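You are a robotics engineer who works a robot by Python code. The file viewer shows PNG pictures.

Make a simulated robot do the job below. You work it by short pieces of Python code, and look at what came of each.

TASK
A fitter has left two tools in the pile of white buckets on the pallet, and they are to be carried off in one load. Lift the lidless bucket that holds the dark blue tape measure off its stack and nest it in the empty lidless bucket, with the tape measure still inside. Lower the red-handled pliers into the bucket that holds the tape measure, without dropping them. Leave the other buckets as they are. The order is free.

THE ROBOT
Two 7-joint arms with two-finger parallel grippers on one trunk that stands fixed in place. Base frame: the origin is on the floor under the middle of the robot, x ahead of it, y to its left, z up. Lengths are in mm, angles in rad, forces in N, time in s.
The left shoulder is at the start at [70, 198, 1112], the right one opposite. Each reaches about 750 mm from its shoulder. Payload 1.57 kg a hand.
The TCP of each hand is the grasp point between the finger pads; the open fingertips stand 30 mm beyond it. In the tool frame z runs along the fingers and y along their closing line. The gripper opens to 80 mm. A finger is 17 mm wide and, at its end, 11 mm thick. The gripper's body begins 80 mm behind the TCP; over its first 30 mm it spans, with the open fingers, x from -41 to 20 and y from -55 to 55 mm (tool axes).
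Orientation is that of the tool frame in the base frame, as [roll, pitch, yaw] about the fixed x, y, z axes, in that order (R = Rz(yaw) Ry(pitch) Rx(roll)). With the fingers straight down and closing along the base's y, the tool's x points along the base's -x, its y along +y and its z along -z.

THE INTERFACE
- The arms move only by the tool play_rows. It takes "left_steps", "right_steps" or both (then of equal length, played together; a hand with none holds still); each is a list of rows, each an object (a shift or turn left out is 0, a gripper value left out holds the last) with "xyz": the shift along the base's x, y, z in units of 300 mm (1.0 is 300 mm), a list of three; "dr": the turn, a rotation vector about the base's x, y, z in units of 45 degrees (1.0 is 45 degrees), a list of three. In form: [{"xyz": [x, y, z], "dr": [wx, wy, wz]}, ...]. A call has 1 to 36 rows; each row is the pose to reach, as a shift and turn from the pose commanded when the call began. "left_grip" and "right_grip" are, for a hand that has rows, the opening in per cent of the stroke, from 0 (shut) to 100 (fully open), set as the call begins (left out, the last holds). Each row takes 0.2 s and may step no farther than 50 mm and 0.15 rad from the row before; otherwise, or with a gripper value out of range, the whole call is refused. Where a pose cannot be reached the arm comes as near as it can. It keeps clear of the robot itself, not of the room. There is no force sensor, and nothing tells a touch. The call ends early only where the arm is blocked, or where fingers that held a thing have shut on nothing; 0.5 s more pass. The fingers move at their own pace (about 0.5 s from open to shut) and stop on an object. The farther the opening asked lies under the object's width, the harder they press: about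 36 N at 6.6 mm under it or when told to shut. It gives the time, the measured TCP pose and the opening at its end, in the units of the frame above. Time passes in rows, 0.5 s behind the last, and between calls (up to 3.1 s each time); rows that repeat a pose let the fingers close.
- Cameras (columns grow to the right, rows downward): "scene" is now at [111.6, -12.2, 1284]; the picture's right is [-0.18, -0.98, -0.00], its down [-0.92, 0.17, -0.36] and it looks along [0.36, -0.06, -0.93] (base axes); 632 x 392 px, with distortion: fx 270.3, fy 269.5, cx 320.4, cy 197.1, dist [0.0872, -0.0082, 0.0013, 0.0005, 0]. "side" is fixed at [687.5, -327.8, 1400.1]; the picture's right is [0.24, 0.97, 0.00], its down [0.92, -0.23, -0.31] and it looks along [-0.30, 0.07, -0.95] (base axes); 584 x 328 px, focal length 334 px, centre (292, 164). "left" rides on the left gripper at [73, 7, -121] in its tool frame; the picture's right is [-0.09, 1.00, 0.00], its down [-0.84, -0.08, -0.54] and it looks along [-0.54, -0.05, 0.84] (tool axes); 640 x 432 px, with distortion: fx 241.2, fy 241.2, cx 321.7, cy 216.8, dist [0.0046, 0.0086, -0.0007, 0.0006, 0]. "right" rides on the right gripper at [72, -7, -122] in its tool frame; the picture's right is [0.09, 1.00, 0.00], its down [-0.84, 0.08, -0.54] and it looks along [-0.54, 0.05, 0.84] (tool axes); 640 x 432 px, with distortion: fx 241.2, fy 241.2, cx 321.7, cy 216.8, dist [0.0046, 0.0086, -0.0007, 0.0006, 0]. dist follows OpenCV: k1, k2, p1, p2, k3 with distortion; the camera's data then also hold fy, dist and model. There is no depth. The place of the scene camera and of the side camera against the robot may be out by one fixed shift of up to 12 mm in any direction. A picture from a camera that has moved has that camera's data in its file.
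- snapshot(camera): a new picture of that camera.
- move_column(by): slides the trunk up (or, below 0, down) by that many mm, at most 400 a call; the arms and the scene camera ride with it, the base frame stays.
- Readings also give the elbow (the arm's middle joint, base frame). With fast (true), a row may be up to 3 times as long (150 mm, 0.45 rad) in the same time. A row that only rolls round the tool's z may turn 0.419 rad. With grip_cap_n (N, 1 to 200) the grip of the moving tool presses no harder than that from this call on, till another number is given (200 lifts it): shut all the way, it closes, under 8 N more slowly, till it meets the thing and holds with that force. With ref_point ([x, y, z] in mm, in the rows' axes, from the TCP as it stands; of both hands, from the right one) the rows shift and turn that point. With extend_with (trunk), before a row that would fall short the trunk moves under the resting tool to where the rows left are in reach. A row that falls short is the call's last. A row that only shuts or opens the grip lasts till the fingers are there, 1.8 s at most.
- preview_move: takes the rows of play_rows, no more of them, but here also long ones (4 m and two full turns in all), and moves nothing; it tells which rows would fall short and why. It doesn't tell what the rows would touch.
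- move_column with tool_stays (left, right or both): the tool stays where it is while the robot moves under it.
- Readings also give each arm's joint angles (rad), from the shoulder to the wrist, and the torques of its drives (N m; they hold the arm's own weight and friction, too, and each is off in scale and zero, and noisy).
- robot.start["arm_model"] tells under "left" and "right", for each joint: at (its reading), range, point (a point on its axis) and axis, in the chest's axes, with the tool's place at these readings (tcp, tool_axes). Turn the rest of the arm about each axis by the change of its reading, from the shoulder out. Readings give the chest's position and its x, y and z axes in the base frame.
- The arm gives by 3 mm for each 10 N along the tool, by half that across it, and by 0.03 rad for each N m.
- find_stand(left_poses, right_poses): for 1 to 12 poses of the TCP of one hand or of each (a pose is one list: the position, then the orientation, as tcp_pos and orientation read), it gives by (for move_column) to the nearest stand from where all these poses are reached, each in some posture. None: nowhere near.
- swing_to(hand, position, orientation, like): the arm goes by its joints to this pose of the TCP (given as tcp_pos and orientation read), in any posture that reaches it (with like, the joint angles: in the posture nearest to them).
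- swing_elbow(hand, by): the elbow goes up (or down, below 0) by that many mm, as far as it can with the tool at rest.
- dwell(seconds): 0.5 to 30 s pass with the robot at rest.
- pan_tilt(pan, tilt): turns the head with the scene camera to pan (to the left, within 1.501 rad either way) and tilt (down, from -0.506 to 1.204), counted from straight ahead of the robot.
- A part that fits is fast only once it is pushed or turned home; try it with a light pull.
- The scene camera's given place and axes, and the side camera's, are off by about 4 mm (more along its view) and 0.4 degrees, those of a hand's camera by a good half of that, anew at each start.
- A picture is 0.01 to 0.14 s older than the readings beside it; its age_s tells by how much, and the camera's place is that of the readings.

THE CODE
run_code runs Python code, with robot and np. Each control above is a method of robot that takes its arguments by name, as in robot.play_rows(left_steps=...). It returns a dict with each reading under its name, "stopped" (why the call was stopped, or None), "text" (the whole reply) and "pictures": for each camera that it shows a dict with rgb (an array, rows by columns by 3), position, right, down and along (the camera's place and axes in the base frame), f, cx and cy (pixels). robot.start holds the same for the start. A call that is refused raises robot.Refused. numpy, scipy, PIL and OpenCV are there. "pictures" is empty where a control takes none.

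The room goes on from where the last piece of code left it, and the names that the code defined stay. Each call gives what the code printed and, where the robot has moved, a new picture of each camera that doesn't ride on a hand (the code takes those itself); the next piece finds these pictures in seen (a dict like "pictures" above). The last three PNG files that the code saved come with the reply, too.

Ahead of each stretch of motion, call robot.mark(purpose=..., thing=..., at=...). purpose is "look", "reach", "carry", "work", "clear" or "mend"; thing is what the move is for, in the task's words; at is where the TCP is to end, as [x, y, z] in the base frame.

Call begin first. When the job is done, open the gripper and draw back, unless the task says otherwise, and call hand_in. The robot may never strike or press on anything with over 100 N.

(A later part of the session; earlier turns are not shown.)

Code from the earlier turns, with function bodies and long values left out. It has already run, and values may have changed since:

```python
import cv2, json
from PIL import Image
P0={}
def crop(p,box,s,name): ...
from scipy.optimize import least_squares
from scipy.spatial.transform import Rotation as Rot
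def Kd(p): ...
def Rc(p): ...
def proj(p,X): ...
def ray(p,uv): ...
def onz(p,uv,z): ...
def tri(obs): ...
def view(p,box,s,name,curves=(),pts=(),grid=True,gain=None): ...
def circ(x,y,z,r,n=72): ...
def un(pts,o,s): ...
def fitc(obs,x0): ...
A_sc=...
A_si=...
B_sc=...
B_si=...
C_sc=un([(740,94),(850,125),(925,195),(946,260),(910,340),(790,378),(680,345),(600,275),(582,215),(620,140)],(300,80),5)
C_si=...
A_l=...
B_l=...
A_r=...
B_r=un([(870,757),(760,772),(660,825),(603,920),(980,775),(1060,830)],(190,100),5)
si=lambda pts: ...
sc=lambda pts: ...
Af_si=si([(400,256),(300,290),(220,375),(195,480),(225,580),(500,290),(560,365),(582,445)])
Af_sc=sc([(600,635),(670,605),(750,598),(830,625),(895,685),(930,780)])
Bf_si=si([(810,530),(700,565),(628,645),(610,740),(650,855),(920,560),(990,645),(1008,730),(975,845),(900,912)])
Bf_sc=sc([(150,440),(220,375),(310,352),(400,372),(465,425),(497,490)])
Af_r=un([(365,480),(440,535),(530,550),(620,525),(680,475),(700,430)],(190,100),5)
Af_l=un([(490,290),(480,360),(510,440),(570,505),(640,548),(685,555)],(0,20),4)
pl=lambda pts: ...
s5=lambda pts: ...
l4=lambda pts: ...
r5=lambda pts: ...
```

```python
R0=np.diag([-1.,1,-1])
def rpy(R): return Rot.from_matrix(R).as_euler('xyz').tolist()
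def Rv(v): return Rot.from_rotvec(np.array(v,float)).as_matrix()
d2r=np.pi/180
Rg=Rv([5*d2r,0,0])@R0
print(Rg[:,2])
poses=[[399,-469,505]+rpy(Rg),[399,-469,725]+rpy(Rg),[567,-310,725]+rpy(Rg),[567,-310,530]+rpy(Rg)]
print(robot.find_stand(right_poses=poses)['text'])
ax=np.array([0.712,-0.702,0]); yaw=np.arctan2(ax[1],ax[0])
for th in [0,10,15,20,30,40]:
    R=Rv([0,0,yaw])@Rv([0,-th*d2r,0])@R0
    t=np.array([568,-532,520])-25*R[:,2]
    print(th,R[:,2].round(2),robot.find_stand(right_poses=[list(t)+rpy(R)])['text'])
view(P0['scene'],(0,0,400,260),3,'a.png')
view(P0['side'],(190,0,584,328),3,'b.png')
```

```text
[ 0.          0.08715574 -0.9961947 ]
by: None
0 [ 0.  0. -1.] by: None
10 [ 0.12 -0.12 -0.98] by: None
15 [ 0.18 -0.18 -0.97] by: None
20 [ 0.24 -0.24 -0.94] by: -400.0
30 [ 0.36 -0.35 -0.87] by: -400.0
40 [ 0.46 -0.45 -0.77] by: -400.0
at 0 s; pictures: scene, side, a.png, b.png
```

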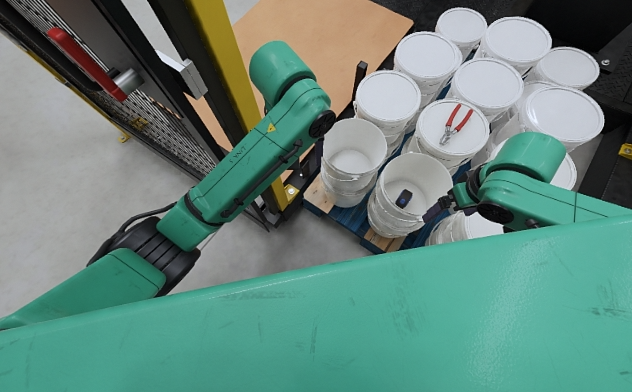

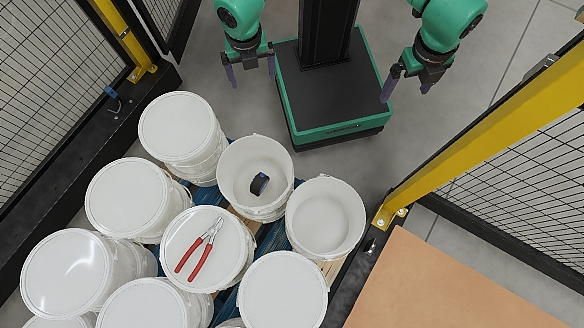

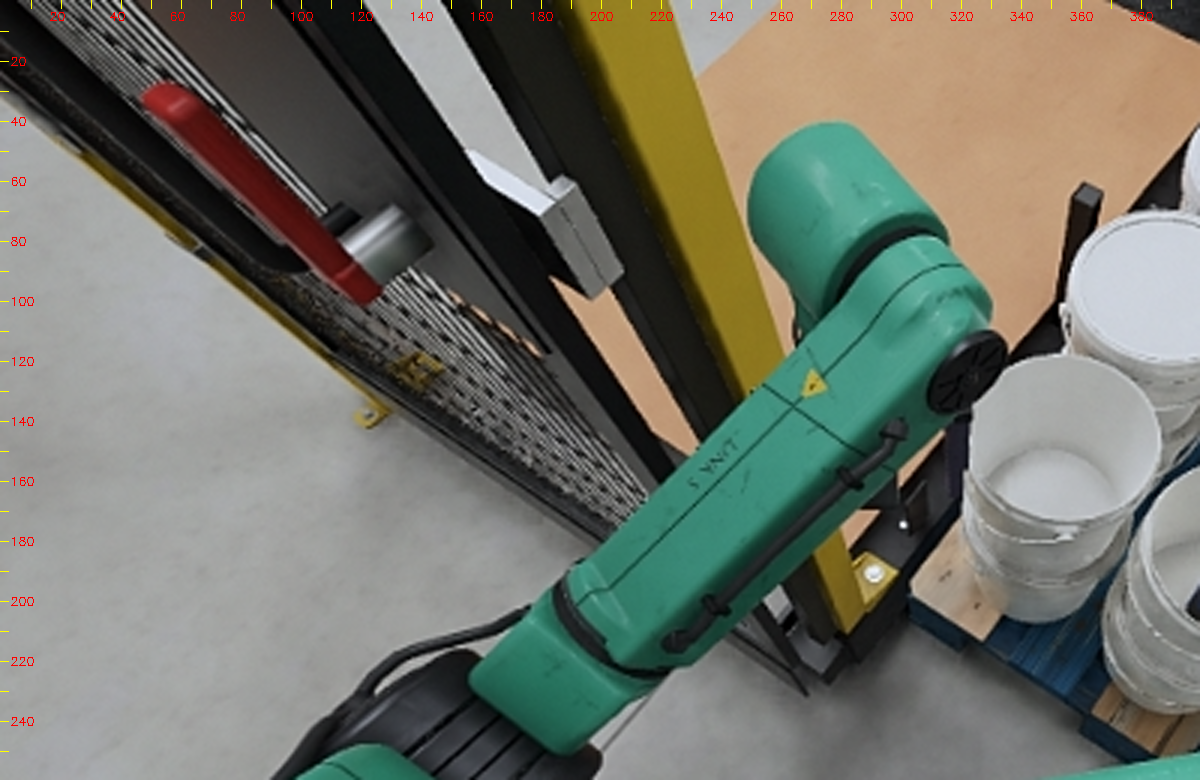

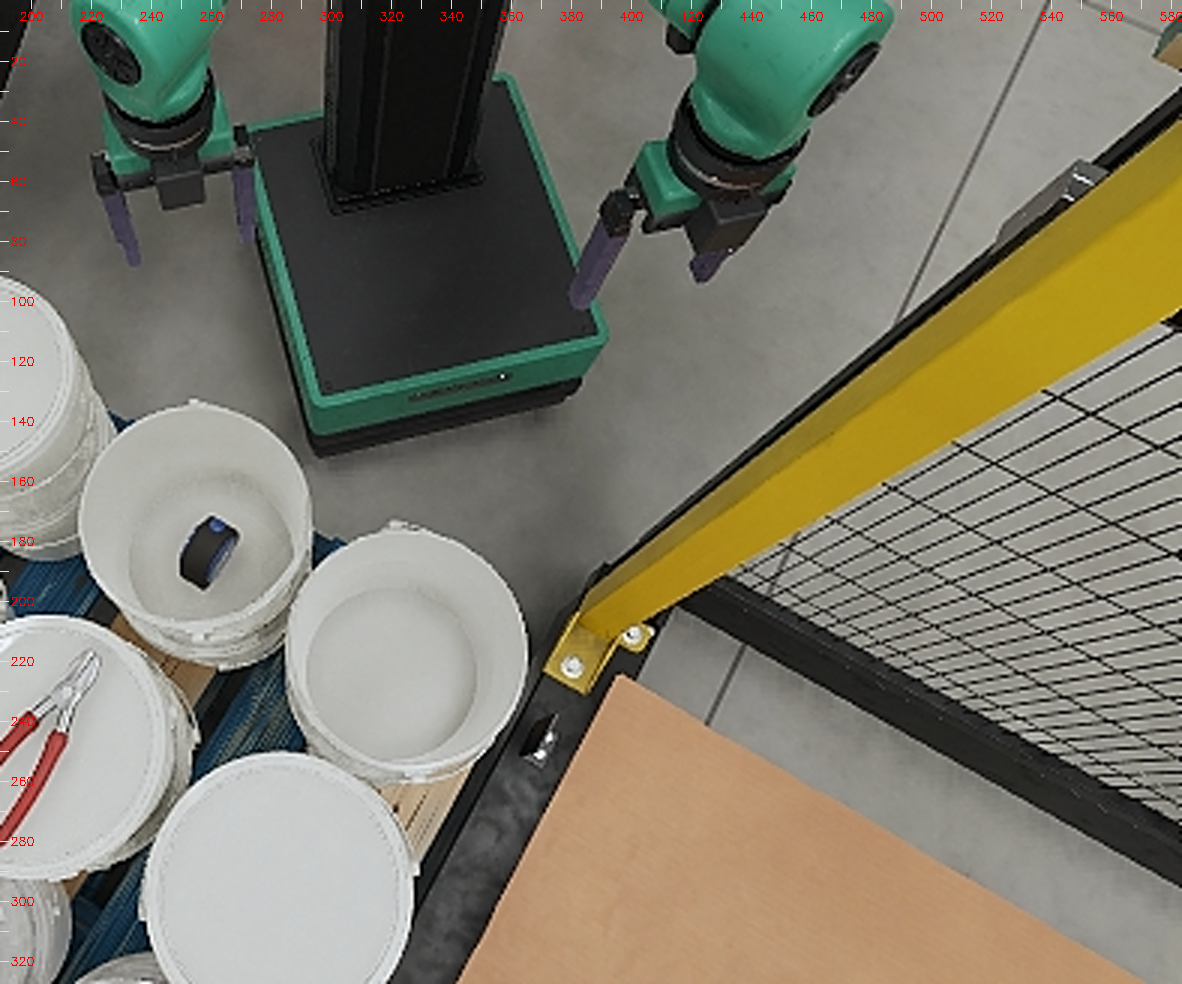

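```python
AM=robot.start['arm_model']
def fk(q,h='right',full=False):
    m=AM[h];R=np.eye(3);t=np.zeros(3);pts=[]
    for i in range(7):
        a=np.array(m['axis'][i]);a=a/np.linalg.norm(a);p=np.array(m['point'][i])
        pts.append(R@p+t)
        Ri=Rv(a*(q[i]-m['at'][i])); t=R@(p-Ri@p)+t; R=R@Ri
    T=R@np.array(m['tcp'])+t; RR=R@np.array(m['tool_axes']).T
    return (T,RR,np.array(pts)) if full else (T,RR)
def ik(pos,R,cz,q0,h='right',w=0.5):
    lo,hi=np.array(AM[h]['range']).T; ch=np.array([2,-1.9,cz]); q0=np.clip(q0,lo+1e-3,hi-1e-3)
    def f(q):
        T,RR=fk(q,h); return np.r_[T+ch-pos,300*Rot.from_matrix(RR@R.T).as_rotvec(),w*(q-q0)]
    r=least_squares(f,q0,bounds=(lo,hi),max_nfev=80); return r.x,np.linalg.norm(r.fun[:6])
qr=np.array(robot.start['right_joint angles'])
pts=np.array(AM['right']['point'])
print(np.linalg.norm(pts[3]-pts[1]),np.linalg.norm(pts[5]-pts[3]))
for e in [0.035,0.1,0.2,0.3,0.4,0.5,0.7,1.0]:
    q=qr.copy();q[3]=e;P=fk(q,full=True)[2];print(e,np.linalg.norm(P[5]-P[1]).round(1))
A=np.array([398,-363.]);B=np.array([566,-205.])
def rimpose(C,ang,z,tilt=5,r=104):
    a=ang*d2r
    return np.array([C[0]+r*np.cos(a),C[1]+r*np.sin(a),z]), Rv([0,0,a-1.5*np.pi])@Rv([tilt*d2r,0,0])@R0
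for aA,aB in [(270,270),(255,255),(270,240),(260,230),(200,200)]:
  for cz in [900,850,800,750,711]:
    q=qr.copy();out=[]
    for C,a,z in [(A,aA,600),(A,aA,505),(A,aA,720),(B,aB,720),(B,aB,530)]:
        p,R=rimpose(C,a,z); q,e=ik(p,R,cz,q); out.append((round(e,1),round(q[3],2),round(q[5],2)))
    print(aA,aB,cz,out)
```

```text
251.3930388853279 295.8769000783941
0.035 539.6
0.1 542.0
0.2 544.5
0.3 545.8
0.4 545.6
0.5 544.2
0.7 537.2
1.0 516.8
270 270 900 [(np.float64(0.0), np.float64(1.66), np.float64(-1.22)), (np.float64(2.6), np.float64(1.42), np.float64(-0.66)), (np.float64(0.0), np.float64(1.61), np.float64(-1.06)), (np.float64(0.0), np.float64(1.07), np.float64(-1.32)), (np.float64(62.2), np.float64(1.44), np.float64(-0.68))]
270 270 850 [(np.float64(0.0), np.float64(1.71), np.float64(-1.41)), (np.float64(0.0), np.float64(1.58), np.float64(-1.04)), (np.float64(0.0), np.float64(1.67), np.float64(-1.77)), (np.float64(0.0), np.float64(1.05), np.float64(-1.54)), (np.float64(36.3), np.float64(1.33), np.float64(-0.85))]
270 270 800 [(np.float64(0.0), np.float64(1.72), np.float64(-1.84)), (np.float64(0.0), np.float64(1.66), np.float64(-1.63)), (np.float64(0.0), np.float64(1.6), np.float64(-2.01)), (np.float64(0.0), np.float64(0.96), np.float64(-1.94)), (np.float64(0.0), np.float64(1.1), np.float64(-1.54))]
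270 270 750 [(np.float64(0.0), np.float64(1.69), np.float64(-2.01)), (np.float64(0.0), np.float64(1.7), np.float64(-1.8)), (np.float64(0.0), np.float64(1.47), np.float64(-1.84)), (np.float64(4.9), np.float64(0.82), np.float64(-1.85)), (np.float64(1.6), np.float64(1.09), np.float64(-1.22))]
270 270 711 [(np.float64(0.0), np.float64(1.65), np.float64(-1.81)), (np.float64(0.0), np.float64(1.72), np.float64(-1.56)), (np.float64(0.0), np.float64(1.35), np.float64(-2.01)), (np.float64(16.3), np.float64(0.81), np.float64(-1.96)), (np.float64(0.0), np.float64(1.09), np.float64(-1.36))]
255 255 900 [(np.float64(0.0), np.float64(1.81), np.float64(-1.33)), (np.float64(0.0), np.float64(1.63), np.float64(-0.81)), (np.float64(0.0), np.float64(1.86), np.float64(-1.71)), (np.float64(0.0), np.float64(1.39), np.float64(-1.38)), (np.float64(41.0), np.float64(1.49), np.float64(-0.64))]
255 255 850 [(np.float64(0.0), np.float64(1.86), np.float64(-1.53)), (np.float64(0.0), np.float64(1.74), np.float64(-1.09)), (np.float64(0.0), np.float64(1.83), np.float64(-1.86)), (np.float64(0.0), np.float64(1.35), np.float64(-1.51)), (np.float64(13.4), np.float64(1.37), np.float64(-0.82))]
255 255 800 [(np.float64(0.0), np.float64(1.87), np.float64(-1.69)), (np.float64(0.0), np.float64(1.82), np.float64(-1.36)), (np.float64(0.0), np.float64(1.75), np.float64(-1.96)), (np.float64(0.0), np.float64(1.25), np.float64(-1.61)), (np.float64(0.0), np.float64(1.34), np.float64(-1.03))]
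255 255 750 [(np.float64(0.0), np.float64(1.85), np.float64(-1.82)), (np.float64(0.0), np.float64(1.86), np.float64(-1.55)), (np.float64(0.0), np.float64(1.64), np.float64(-2.01)), (np.float64(0.0), np.float64(1.09), np.float64(-1.68)), (np.float64(0.0), np.float64(1.39), np.float64(-1.22))]
255 255 711 [(np.float64(0.0), np.float64(1.8), np.float64(-1.91)), (np.float64(0.0), np.float64(1.87), np.float64(-1.67)), (np.float64(0.0), np.float64(1.52), np.float64(-2.01)), (np.float64(0.0), np.float64(0.92), np.float64(-1.8)), (np.float64(0.0), np.float64(1.38), np.float64(-1.32))]
270 240 900 [(np.float64(0.0), np.float64(1.66), np.float64(-1.22)), (np.float64(2.6), np.float64(1.42), np.float64(-0.66)), (np.float64(0.0), np.float64(1.61), np.float64(-1.06)), (np.float64(0.0), np.float64(1.55), np.float64(-1.03)), (np.float64(22.0), np.float64(1.56), np.float64(-0.59))]
270 240 850 [(np.float64(0.0), np.float64(1.71), np.float64(-1.41)), (np.float64(0.0), np.float64(1.58), np.float64(-1.04)), (np.float64(0.0), np.float64(1.67), np.float64(-1.77)), (np.float64(0.0), np.float64(1.57), np.float64(-1.46)), (np.float64(0.0), np.float64(1.51), np.float64(-0.82))]
270 240 800 [(np.float64(0.0), np.float64(1.72), np.float64(-1.84)), (np.float64(0.0), np.float64(1.66), np.float64(-1.63)), (np.float64(0.0), np.float64(1.6), np.float64(-2.01)), (np.float64(0.0), np.float64(1.52), np.float64(-1.94)), (np.float64(0.0), np.float64(1.6), np.float64(-1.49))]
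270 240 750 [(np.float64(0.0), np.float64(1.69), np.float64(-2.01)), (np.float64(0.0), np.float64(1.7), np.float64(-1.8)), (np.float64(0.0), np.float64(1.47), np.float64(-1.84)), (np.float64(0.0), np.float64(1.33), np.float64(-1.54)), (np.float64(0.0), np.float64(1.6), np.float64(-1.04))]
270 240 711 [(np.float64(0.0), np.float64(1.65), np.float64(-1.81)), (np.float64(0.0), np.float64(1.72), np.float64(-1.56)), (np.float64(0.0), np.float64(1.35), np.float64(-2.01)), (np.float64(0.0), np.float64(1.22), np.float64(-1.72)), (np.float64(0.0), np.float64(1.61), np.float64(-1.25))]
260 230 900 [(np.float64(0.0), np.float64(1.76), np.float64(-1.28)), (np.float64(0.0), np.float64(1.57), np.float64(-0.78)), (np.float64(0.0), np.float64(1.81), np.float64(-1.69)), (np.float64(0.0), np.float64(1.74), np.float64(-1.35)), (np.float64(11.7), np.float64(1.62), np.float64(-0.56))]
260 230 850 [(np.float64(0.0), np.float64(1.81), np.float64(-1.51)), (np.float64(0.0), np.float64(1.69), np.float64(-1.05)), (np.float64(0.0), np.float64(1.77), np.float64(-1.83)), (np.float64(0.0), np.float64(1.7), np.float64(-1.43)), (np.float64(0.0), np.float64(1.66), np.float64(-0.84))]
260 230 800 [(np.float64(0.0), np.float64(1.82), np.float64(-1.65)), (np.float64(0.0), np.float64(1.77), np.float64(-1.31)), (np.float64(0.0), np.float64(1.7), np.float64(-1.93)), (np.float64(0.0), np.float64(1.62), np.float64(-1.52)), (np.float64(0.0), np.float64(1.72), np.float64(-1.06))]
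260 230 750 [(np.float64(0.0), np.float64(1.79), np.float64(-1.79)), (np.float64(0.0), np.float64(1.81), np.float64(-1.51)), (np.float64(0.0), np.float64(1.59), np.float64(-2.01)), (np.float64(0.0), np.float64(1.5), np.float64(-1.63)), (np.float64(0.0), np.float64(1.74), np.float64(-1.17))]
260 230 711 [(np.float64(0.0), np.float64(1.75), np.float64(-1.87)), (np.float64(0.0), np.float64(1.82), np.float64(-1.64)), (np.float64(0.0), np.float64(1.47), np.float64(-2.01)), (np.float64(0.0), np.float64(1.36), np.float64(-1.66)), (np.float64(0.0), np.float64(1.73), np.float64(-1.18))]
200 200 900 [(np.float64(0.0), np.float64(2.33), np.float64(-1.56)), (np.float64(0.0), np.float64(2.13), np.float64(-1.29)), (np.float64(0.0), np.float64(2.41), np.float64(-2.0)), (np.float64(0.0), np.float64(1.99), np.float64(-1.37)), (np.float64(0.0), np.float64(1.83), np.float64(-0.55))]
200 200 850 [(np.float64(0.0), np.float64(2.39), np.float64(-1.72)), (np.float64(0.0), np.float64(2.25), np.float64(-1.42)), (np.float64(0.0), np.float64(2.37), np.float64(-2.01)), (np.float64(0.0), np.float64(1.96), np.float64(-1.52)), (np.float64(0.0), np.float64(1.92), np.float64(-0.87))]
200 200 800 [(np.float64(0.0), np.float64(2.41), np.float64(-1.87)), (np.float64(0.0), np.float64(2.34), np.float64(-1.57)), (np.float64(0.0), np.float64(2.29), np.float64(-2.01)), (np.float64(0.0), np.float64(1.88), np.float64(-1.7)), (np.float64(0.0), np.float64(1.98), np.float64(-1.09))]
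200 200 750 [(np.float64(0.0), np.float64(2.39), np.float64(-1.99)), (np.float64(0.0), np.float64(2.4), np.float64(-1.72)), (np.float64(26.5), np.float64(2.24), np.float64(-2.01)), (np.float64(0.0), np.float64(1.78), np.float64(-1.85)), (np.float64(0.0), np.float64(2.0), np.float64(-1.27))]
200 200 711 [(np.float64(0.0), np.float64(2.34), np.float64(-2.01)), (np.float64(0.0), np.float64(2.41), np.float64(-1.74)), (np.float64(52.3), np.float64(2.21), np.float64(-2.01)), (np.float64(0.0), np.float64(1.67), np.float64(-1.97)), (np.float64(0.0), np.float64(2.0), np.float64(-1.4))]
at 0 s; pictures: none, as the robot has not moved
```

```python
np.set_printoptions(precision=2,suppress=True,linewidth=160)
view(P0['right'],(0,0,320,330),4,'a.png',curves=[circ(235,-520,514,111),circ(410,-690,514,111),circ(573,-533,514,111),circ(398,-363,507,107)])
view(P0['side'],(0,70,380,328),3,'b.png',curves=[circ(235,-520,519,111),circ(410,-690,519,111),circ(575,-533,519,111),circ(400,-364,512,107),circ(735,-370,519,111)])
rng=np.random.default_rng(0)
lo,hi=np.array(AM['right']['range']).T
def family(p,R,cz,n=30):
    S=[]
    for i in range(n):
        q,e=ik(p,R,cz,rng.uniform(lo,hi),w=0.01)
        if e<1: S.append(np.r_[q,fk(q,full=True)[2][3]+[2,-2,cz]])
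    S=np.array(S)
    return S[np.argsort(S[:,-1])] if len(S) else S
for C,a,z in [(A,258,505),(A,258,720),(B,250,720),(B,250,530)]:
    print(C,a,z);print(family(*rimpose(C,a,z),810)[::2])
```

```text
[ 398. -363.] 258 505
[[   0.17    0.63    0.63    1.44   -2.64    1.99    2.76  125.36 -360.54  625.93]
 [   0.1     0.76    0.52    1.41   -2.44    1.91    2.86  111.47 -382.17  643.31]
 [   1.3    -0.09    1.55    1.34   -1.26   -1.58   -1.04  312.56 -203.58  743.2 ]
 [  -0.34    1.36    0.18    1.77    1.42   -1.43    0.36   80.6  -444.43  756.7 ]
 [  -1.15    1.54    0.86    1.77    1.58   -1.26    0.37   89.45 -449.53  799.6 ]
 [   1.75    0.04    2.13    1.34   -1.87   -1.16   -1.05  317.77 -231.59  841.8 ]
 [  -0.34    1.85   -0.16    1.77    1.85   -1.      0.33  117.72 -440.7   861.56]
 [   2.05    0.26    2.52    1.4    -2.43   -0.86   -0.85  290.99 -278.69  901.34]
 [   2.41    0.72    2.54    1.57    0.06    0.66    2.4   205.73 -374.91  928.94]
 [   2.38    0.65    2.51    1.6     0.2     0.65    2.31  216.26 -363.99  932.12]]
[ 398. -363.] 258 720
[[   1.71    1.57   -1.31    1.74    1.73   -1.93    0.43   97.09 -448.82  822.08]
 [   1.88    1.57   -1.48    1.74    1.73   -1.93    0.43   97.03 -448.82  822.23]
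 [  -0.21    1.58    0.6     1.74    1.74   -1.92    0.43   96.52 -448.8   823.59]
 [   1.74   -0.11    1.33    1.74    1.36    1.88    1.68  316.87 -198.7   860.35]
 [   1.81   -0.12    1.39    1.73    1.31    1.82    1.7   313.14 -196.16  876.14]
 [   0.03    2.14   -0.32    1.35   -0.86    1.47    2.98   93.18 -413.57  939.82]
 [  -0.02    2.26   -0.42    1.37   -0.7     1.39    2.9    98.45 -398.27  961.47]
 [   2.5     0.08    2.31    1.41   -2.64   -1.31   -0.7   232.91 -238.66  998.4 ]
 [  -0.17    2.57   -0.66    1.46   -0.27    1.24    2.66  125.48 -349.32 1004.56]
 [   2.78    0.3     2.25    1.56    0.18    1.19    2.36  169.1  -293.12 1021.94]]
[ 566. -205.] 250 720
[[   1.43    0.81   -0.93    1.38    1.42   -2.01    0.86  259.62 -364.35  800.52]
 [   1.43    0.81   -0.93    1.38    1.42   -2.01    0.86  259.62 -364.35  800.52]
 [   1.59   -0.35    1.21    1.38    1.7     1.99    2.49  313.73 -137.41  824.8 ]
 [   1.62   -0.31    1.15    0.92   -1.25   -1.97   -0.2   315.19 -147.22  835.27]
 [   1.76    0.84   -1.46    0.91   -1.54    1.81   -2.71  253.1  -367.53  848.97]
 [   1.83   -0.4     1.54    1.38    1.43    1.79    2.5   303.69 -128.49  872.37]
 [   1.91   -0.34    1.77    0.92   -1.79   -1.72   -0.21  302.73 -142.37  888.25]
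 [   2.14    0.79   -2.24    0.94   -1.04    1.58   -2.76  241.21 -360.8   899.51]
 [  -0.8     2.43    0.78    1.33    2.23   -1.45    0.71  229.13 -348.07  936.38]
 [  -0.71    2.57    0.54    1.3     2.44   -1.36    0.61  230.14 -323.01  960.07]]
[ 566. -205.] 250 530
[[   0.84   -0.07    0.35    1.16   -0.24   -1.94    0.07  274.81 -190.13  664.54]
 [   0.87    0.76   -0.74    1.43    1.1    -1.7     0.77  232.01 -357.78  701.51]
 [   0.92    0.8    -0.83    1.44    1.17   -1.66    0.79  231.69 -364.54  711.53]
 [   1.18    0.86   -1.15    0.99   -1.76    1.5    -2.72  242.64 -372.83  752.68]
 [   1.4     0.89   -1.57    0.99   -1.5     1.37   -2.71  246.33 -376.37  781.73]
 [   1.59   -0.35    1.88    0.99   -1.67   -1.35   -0.28  314.05 -137.17  807.22]
 [   1.77    0.82   -2.28    1.02   -1.05    1.15   -2.77  255.84 -367.73  830.44]
 [   1.77   -0.33    2.1     1.45    1.38    1.2     2.45  312.34 -140.38  845.78]
 [   1.87   -0.19    2.5     1.04   -2.27   -1.08   -0.18  314.09 -167.57  863.94]
 [  -1.15    2.49    0.34    1.09   -0.59    0.98   -2.91  267.4  -343.51  870.04]
 [  -1.07    2.57    0.46    1.39    2.35   -0.9     0.63  271.73 -324.62  893.74]]
at 0 s; pictures: a.png, b.png
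```

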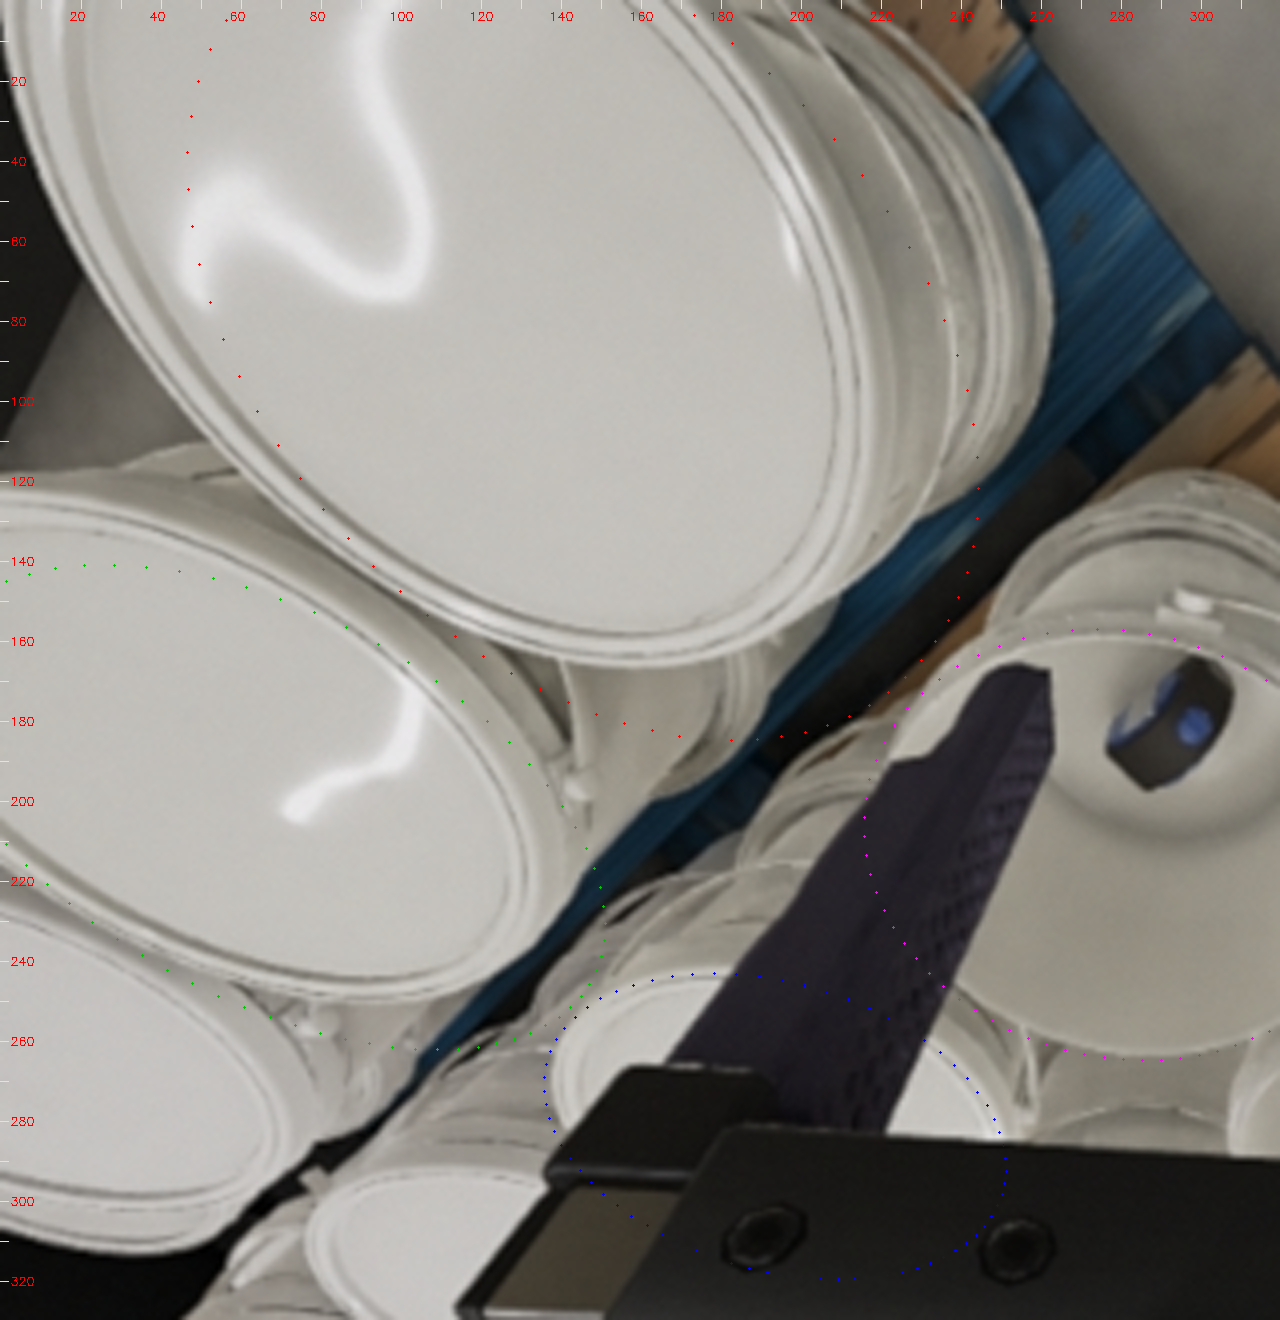

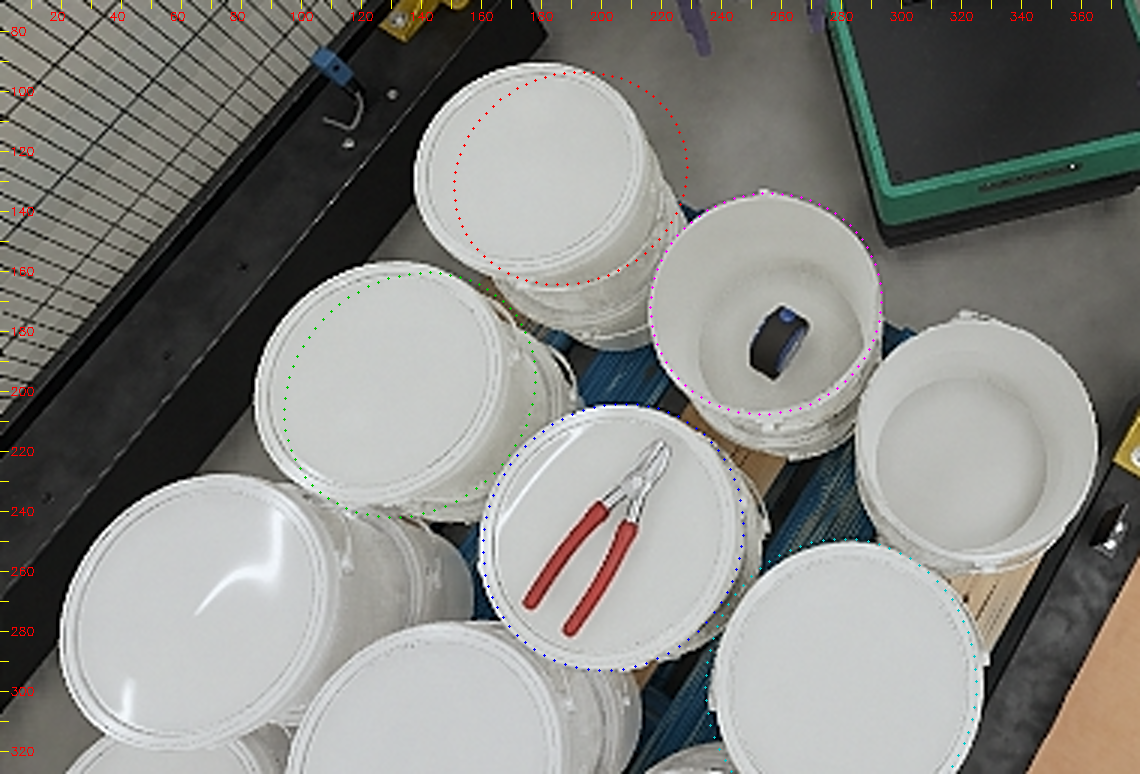

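```python
s3=lambda pts:un(pts,(0,0),3); i3=lambda pts:un(pts,(190,0),3)
print('bolt',tri([(P0['scene'],s3((873,573))),(P0['side'],i3((573,666))),(P0['left'],np.array([340,160.]))]))
print('latch',tri([(P0['scene'],s3((563,185))),(P0['side'],i3((1090,178)))]))
print('door foot',tri([(P0['scene'],s3((806,695))),(P0['left'],np.array([378,106.]))]))
for z in [900,1000,1050]: print('handle',z,onz(P0['scene'],s3([(365,295),(160,95),(410,230)]),z))
print('right post',onz(P0['side'],[(140,70),(0,230)],50))
D_r=un([(640,666),(430,615),(230,460),(70,230),(800,600),(868,420),(830,200),(740,50)],(0,0),4)
D_si=un([(530,63),(440,105),(414,175),(450,250),(530,272),(615,230),(648,160),(620,90)],(0,70),3)
print('D',fitc([(P0['right'],D_r),(P0['side'],D_si)],[220,-550,515,111]))
print('tape',onz(P0['side'],si([(385,365),(452,405),(372,538),(315,500)]),385))

from scipy.spatial.transform import Slerp
from scipy.ndimage import gaussian_filter1d
cmd={'p':np.array(robot.start['right_tcp_pos'],float),'R':Rot.from_euler('xyz',robot.start['right_orientation']).as_matrix()}
def meas(r): return np.array(r['right_tcp_pos'],float),Rot.from_euler('xyz',r['right_orientation']).as_matrix()
def path(wps,v=32,w=0.11,rnd=0,nmin=2):
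    Ps=[cmd['p']]+[np.array(a,float) for a,_ in wps]; Rs=Rot.from_matrix([cmd['R']]+[b for _,b in wps])
    seg=[max(np.linalg.norm(Ps[i+1]-Ps[i])/v,(Rs[i+1]*Rs[i].inv()).magnitude()/w,1e-3) for i in range(len(wps))]
    S=np.r_[0,np.cumsum(seg)];N=1001;u=np.linspace(0,S[-1],N)
    X=np.array([np.interp(u,S,np.array(Ps)[:,k]) for k in range(3)]).T
    if rnd:
        sg=rnd/v/S[-1]*N; E=np.vstack([2*X[0]-X[:0:-1],X,2*X[-1]-X[-2::-1]]); X=gaussian_filter1d(E,sg,axis=0)[N-1:2*N-1]
    n=max(nmin,int(np.ceil(S[-1]))+2)
    sp=np.minimum(1,np.minimum(np.arange(1,n+1),np.arange(n,0,-1))/3.); s=np.cumsum(sp)/sp.sum()*S[-1]; s=np.minimum(s,S[-1])
    RR=Slerp(S,Rs)(s).as_matrix()
    return [(np.array([np.interp(t,u,X[:,k]) for k in range(3)]),R) for t,R in zip(s,RR)]
def rows(ps): return [{'xyz':((p-cmd['p'])/300).tolist(),'dr':(Rot.from_matrix(R@cmd['R'].T).as_rotvec()/(np.pi/4)).tolist()} for p,R in ps]
def show(r):
    for k in ['stopped','time_s','right_tcp_pos','right_orientation','right_grip_width','right_joint angles','right_joint torques','right_elbow','chest position','left_tcp_pos']: print(k,r.get(k))
def play(ps,**kw):
    global last
    last=robot.play_rows(right_steps=rows(ps),**kw)
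    cmd['p'],cmd['R']=ps[-1][0].copy(),ps[-1][1].copy()
    if last['stopped']: print(last['text'])
    show(last); p,R=meas(last); print('err',p-cmd['p'],Rot.from_matrix(R@cmd['R'].T).as_rotvec()/d2r)
    return last
def snap(*cs): return {c:robot.snapshot(camera=c)['pictures'][c] for c in cs}
pg,Rg=rimpose(A,255,507,r=105)
pre=pg-Rg[:,2]*85
ps=path([(pre,Rg)]);print(pre,len(ps))
print(robot.preview_move(right_steps=rows(ps))['text'])
```

```text
bolt (array([593.95,  37.16, 152.05]), [array([0.4, 0.7]), array([0.6, 0. ]), array([-0.2,  0.8])])
latch (array([483.32, 125.38, 968.48]), [array([-1.7, -1.1]), array([-1.9,  0.5])])
door foot (array([456.12, 173.73,  53.01]), [array([-0.3, -0.1]), array([-0.4, -0.2])])
handle 900 [[493.98 259.83 900.  ]
 [659.11 378.45 900.  ]
 [537.98 237.83 900.  ]]
handle 1000 [[ 394.4   188.99 1000.  ]
 [ 516.53  276.72 1000.  ]
 [ 426.95  172.72 1000.  ]]
handle 1050 [[ 344.61  153.57 1050.  ]
 [ 445.24  225.86 1050.  ]
 [ 371.43  140.16 1050.  ]]
right post [[ -353.63  -806.44    50.  ]
 [  257.05 -1424.72    50.  ]]
D (array([ 207.5 , -557.44,  505.14,  113.51]), array([ 2.4,  2.5, -1.5, -4.7,  1.4, -0.1,  1.7, -0.1, -1.7,  4.2,  1.4, -0. , -1. , -2.7, -0.9, -0.8]))
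tape [[ 369.64 -356.37  385.  ]
 [ 395.21 -330.91  385.  ]
 [ 446.51 -378.56  385.  ]
 [ 423.63 -399.67  385.  ]]
[ 368.91 -471.58  591.68] 10
every row is in reach
at 0 s; pictures: scene, side
```

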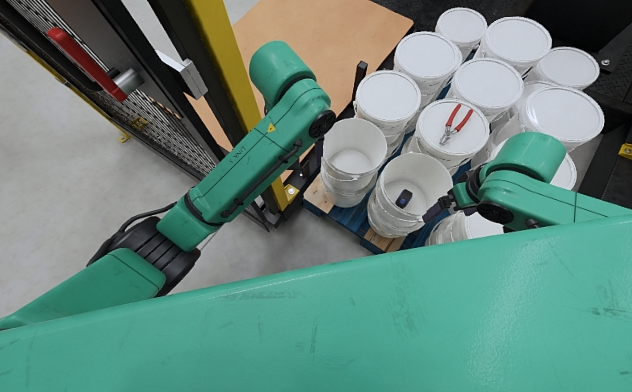

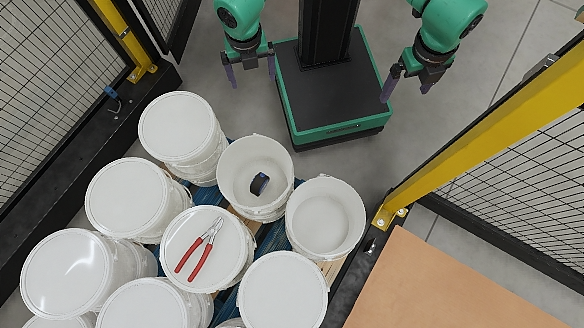

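```python
robot.mark(purpose='reach',thing='lidless bucket that holds the tape measure',at=[371,-464,510])
r=play(ps,right_grip=45)
P1=snap('right','scene','side')
Image.fromarray(P1['right']['rgb']).resize((1280,864),Image.BICUBIC).save('a.png')
```

```text
stopped None
time_s 2.5
right_tcp_pos [369.7, -471.4, 590.9]
right_orientation [3.05, -0.005, 2.884]
right_grip_width 35.8
right_joint angles [0.194, 0.838, -0.426, 1.059, 1.068, -1.117, 0.079]
right_joint torques [5.63, 8.4, 3.68, 2.36, -1.02, 0.01, -0.05]
right_elbow [130.9, -380.8, 943.8]
chest position [3.2, -1.7, 1112.4]
left_tcp_pos [389.9, -3.7, 790.7]
err [ 0.79  0.18 -0.78] [0.31 0.21 0.24]
at 3 s; pictures: scene, side, a.png
```

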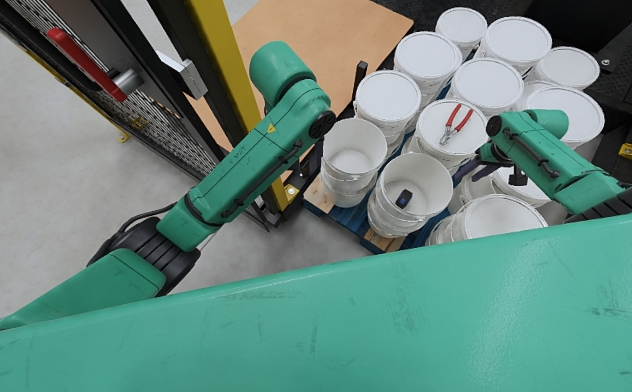

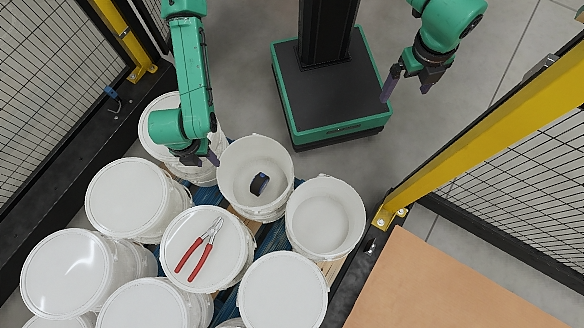

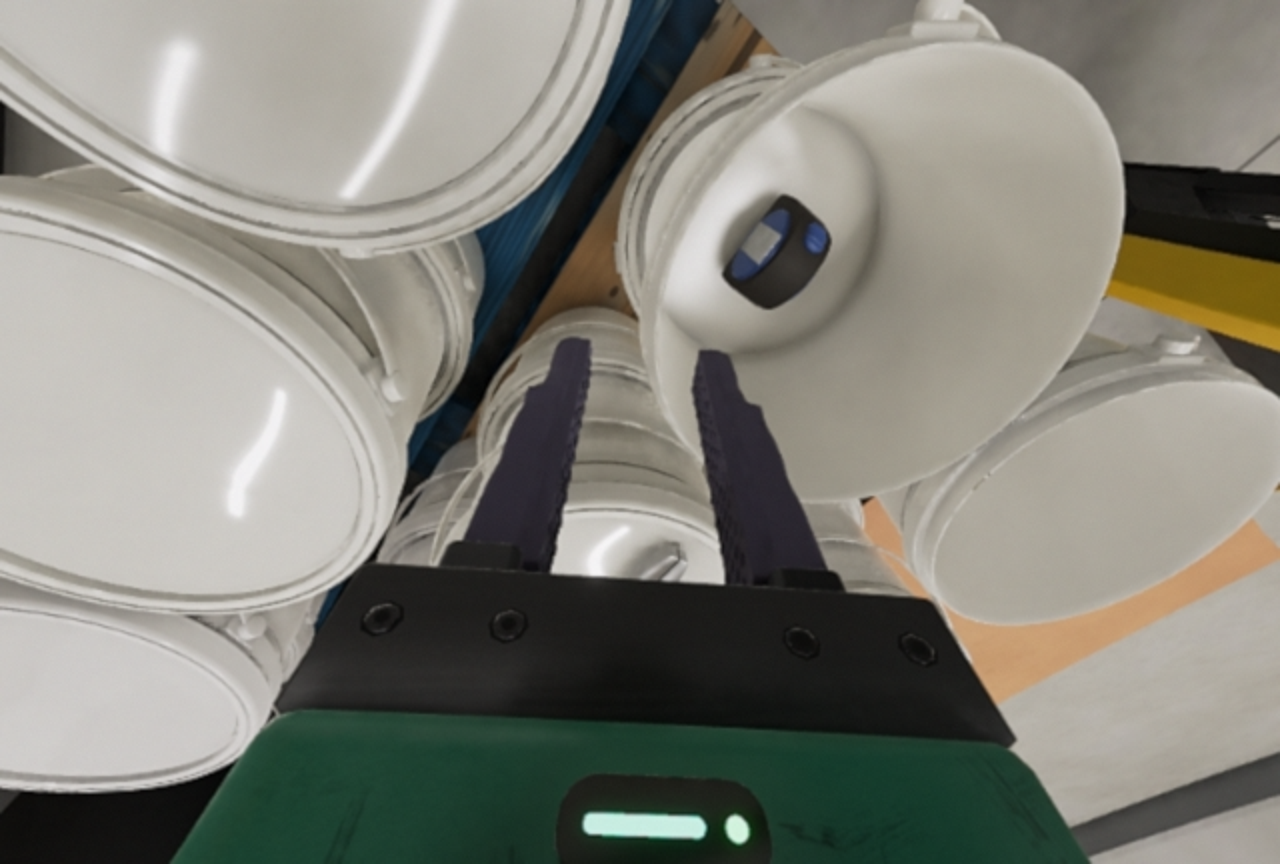

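```python
r=robot.move_column(by=-290,tool_stays='right'); print(r['text'])
P2=snap('right','scene','side','left')
view(P2['right'],(280,0,640,320),4,'a.png',curves=[circ(398,-363,507,105),circ(566,-205,507,105)])
Image.fromarray(P2['left']['rgb']).resize((1280,864),Image.BICUBIC).save('b.png')
```

```text
time_s: 7.3
left_tcp_pos: [389.3, -2.5, 501.1]
left_orientation: [3.14, -0.002, 3.141]
left_grip_width: 79.9
left_joint angles: [0.513, 0.127, -0.956, 1.852, 0.539, -2.011, 1.119]
left_joint torques: [8.88, -2.76, 2.98, 4.21, -0.63, 0.12, 0.01]
left_elbow: [205.9, 208.1, 611.0]
right_tcp_pos: [369.9, -471.4, 592.1]
right_orientation: [3.055, 0.0, 2.882]
right_grip_width: 35.8
right_joint angles: [-0.393, 1.299, 0.52, 1.847, 1.436, -1.712, 0.407]
right_joint torques: [4.76, 9.82, 6.12, 1.37, -0.94, 0.04, -0.09]
right_elbow: [75.0, -444.5, 762.6]
trunk travel left (down, up): [-395.0, 545.0]
chest position: [2.3, -1.6, 822.0]
chest axes: [[1.0, 0.0, -0.0019], [0.0, 1.0, 0.0016], [0.0019, -0.0016, 1.0]]
head pan, tilt: [-0.178, 1.201]
at 7 s; pictures: scene, side, a.png, b.png
```

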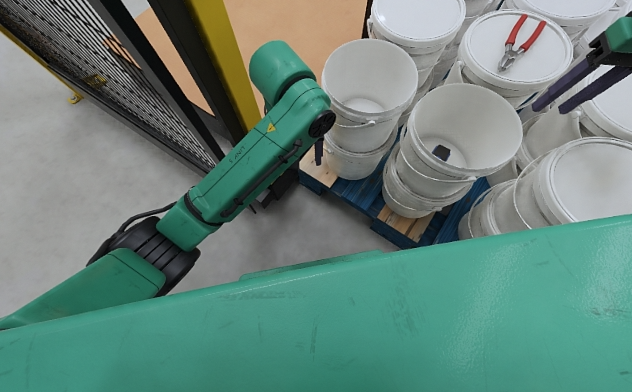

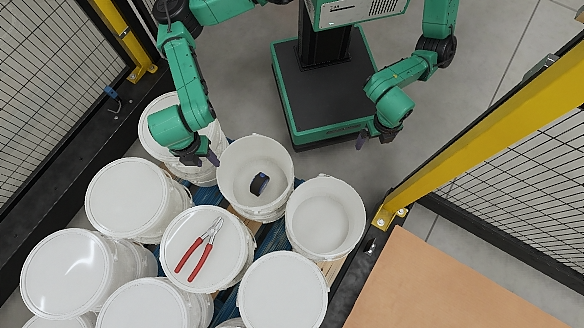

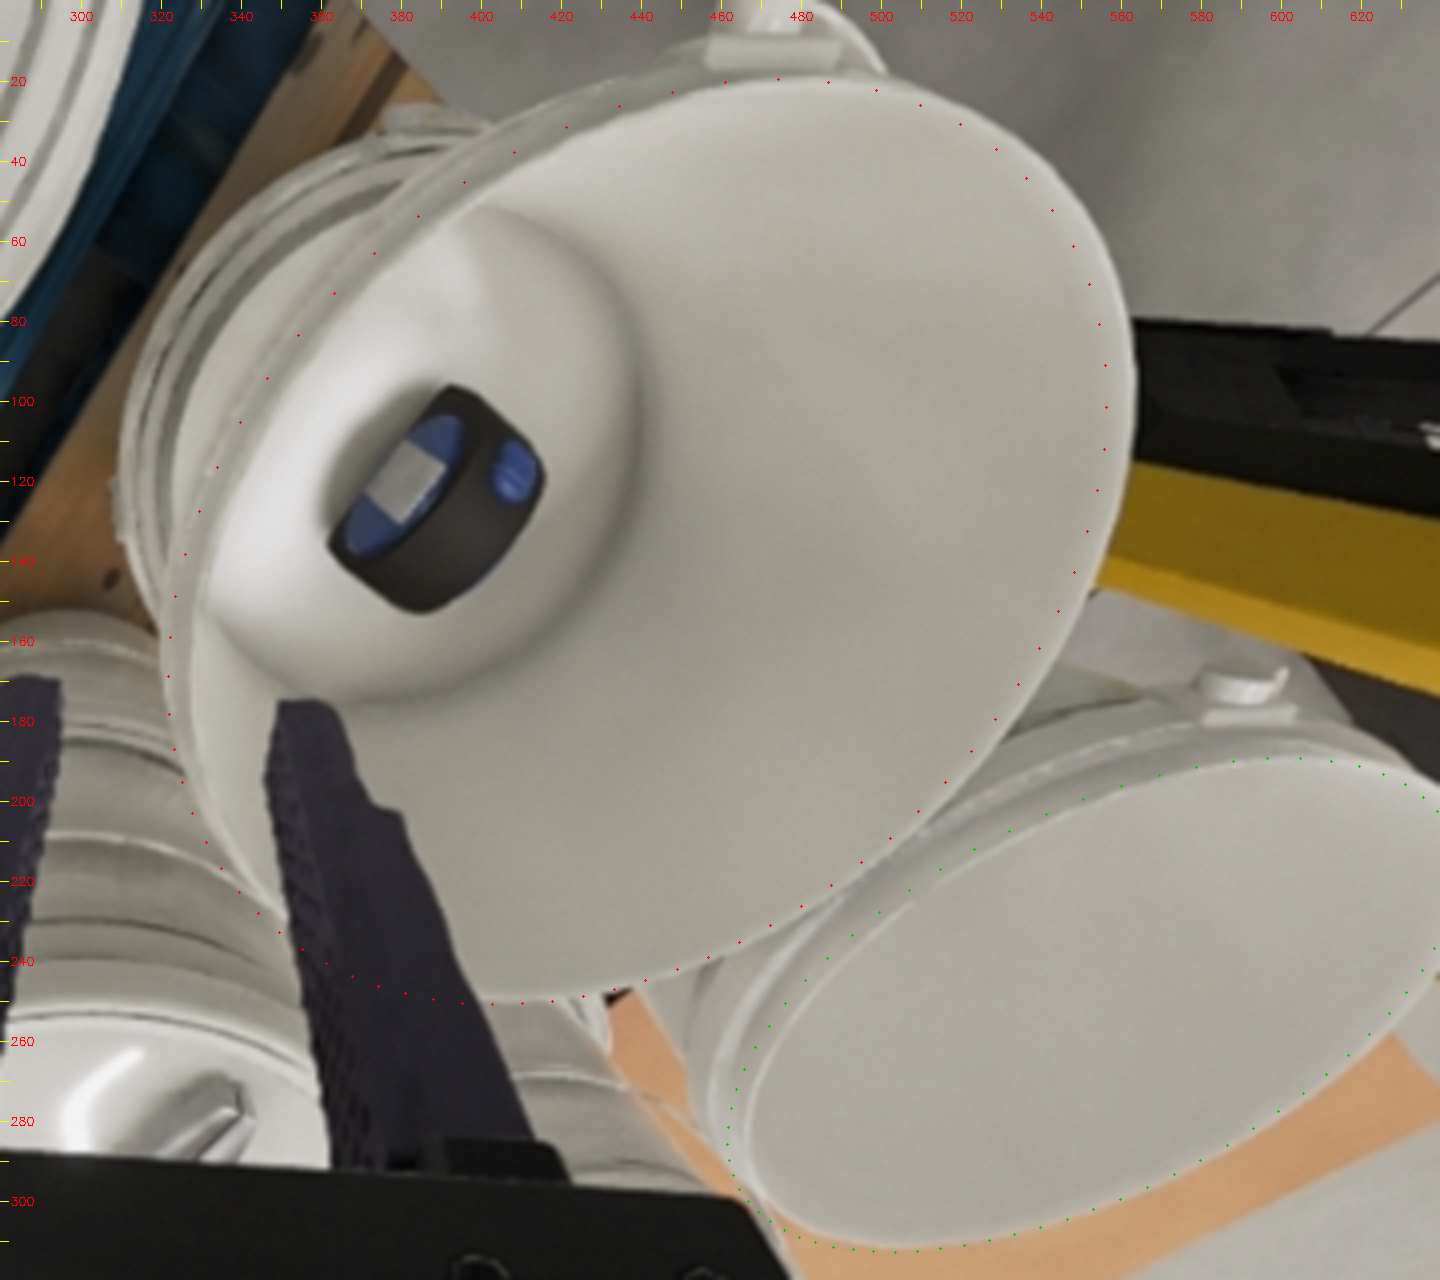

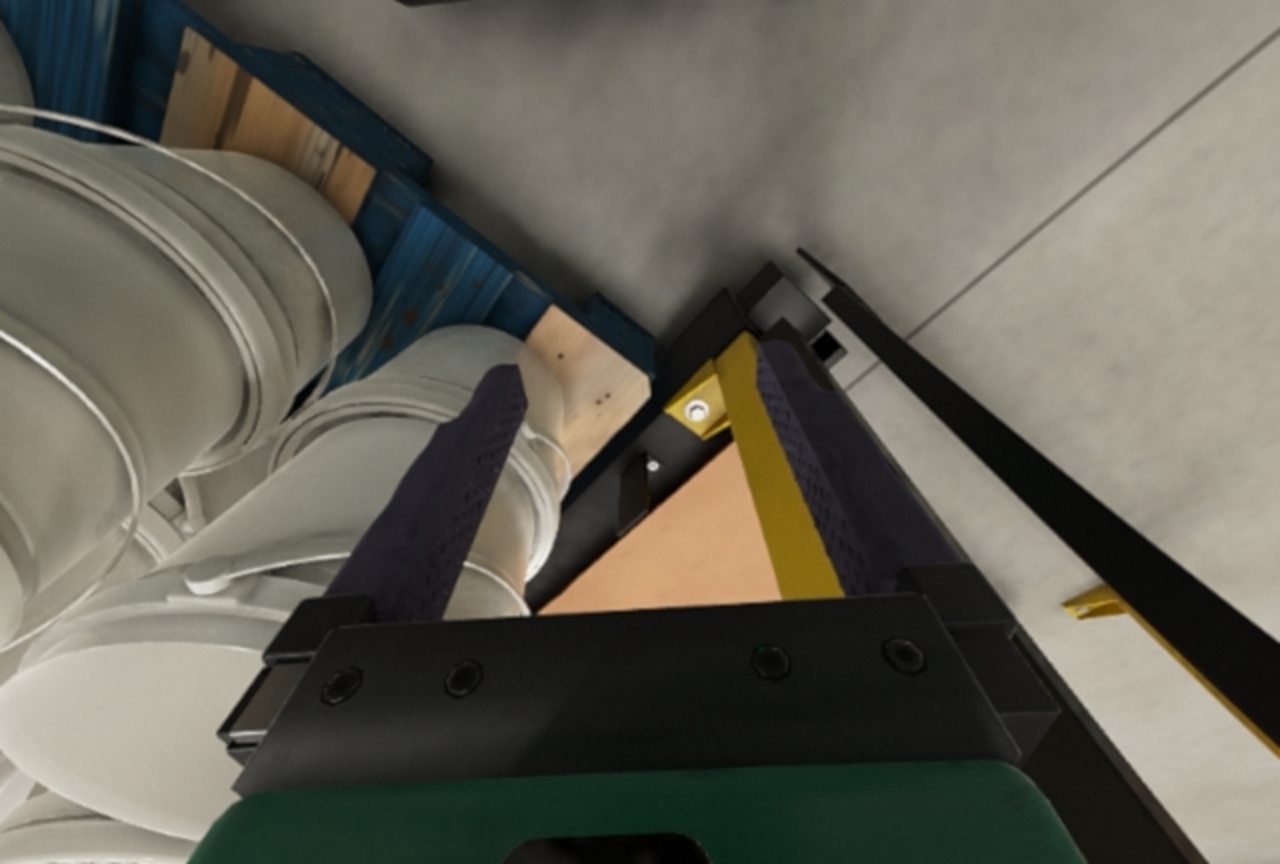

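```python
view(P2['scene'],(310,0,590,230),5,'a.png')
view(P2['right'],(300,110,380,240),9,'b.png',gain=(110,230))
view(P2['left'],(0,190,300,432),4,'c.png',gain=(70,220))
```

```text
at 7 s; pictures: a.png, b.png, c.png
```

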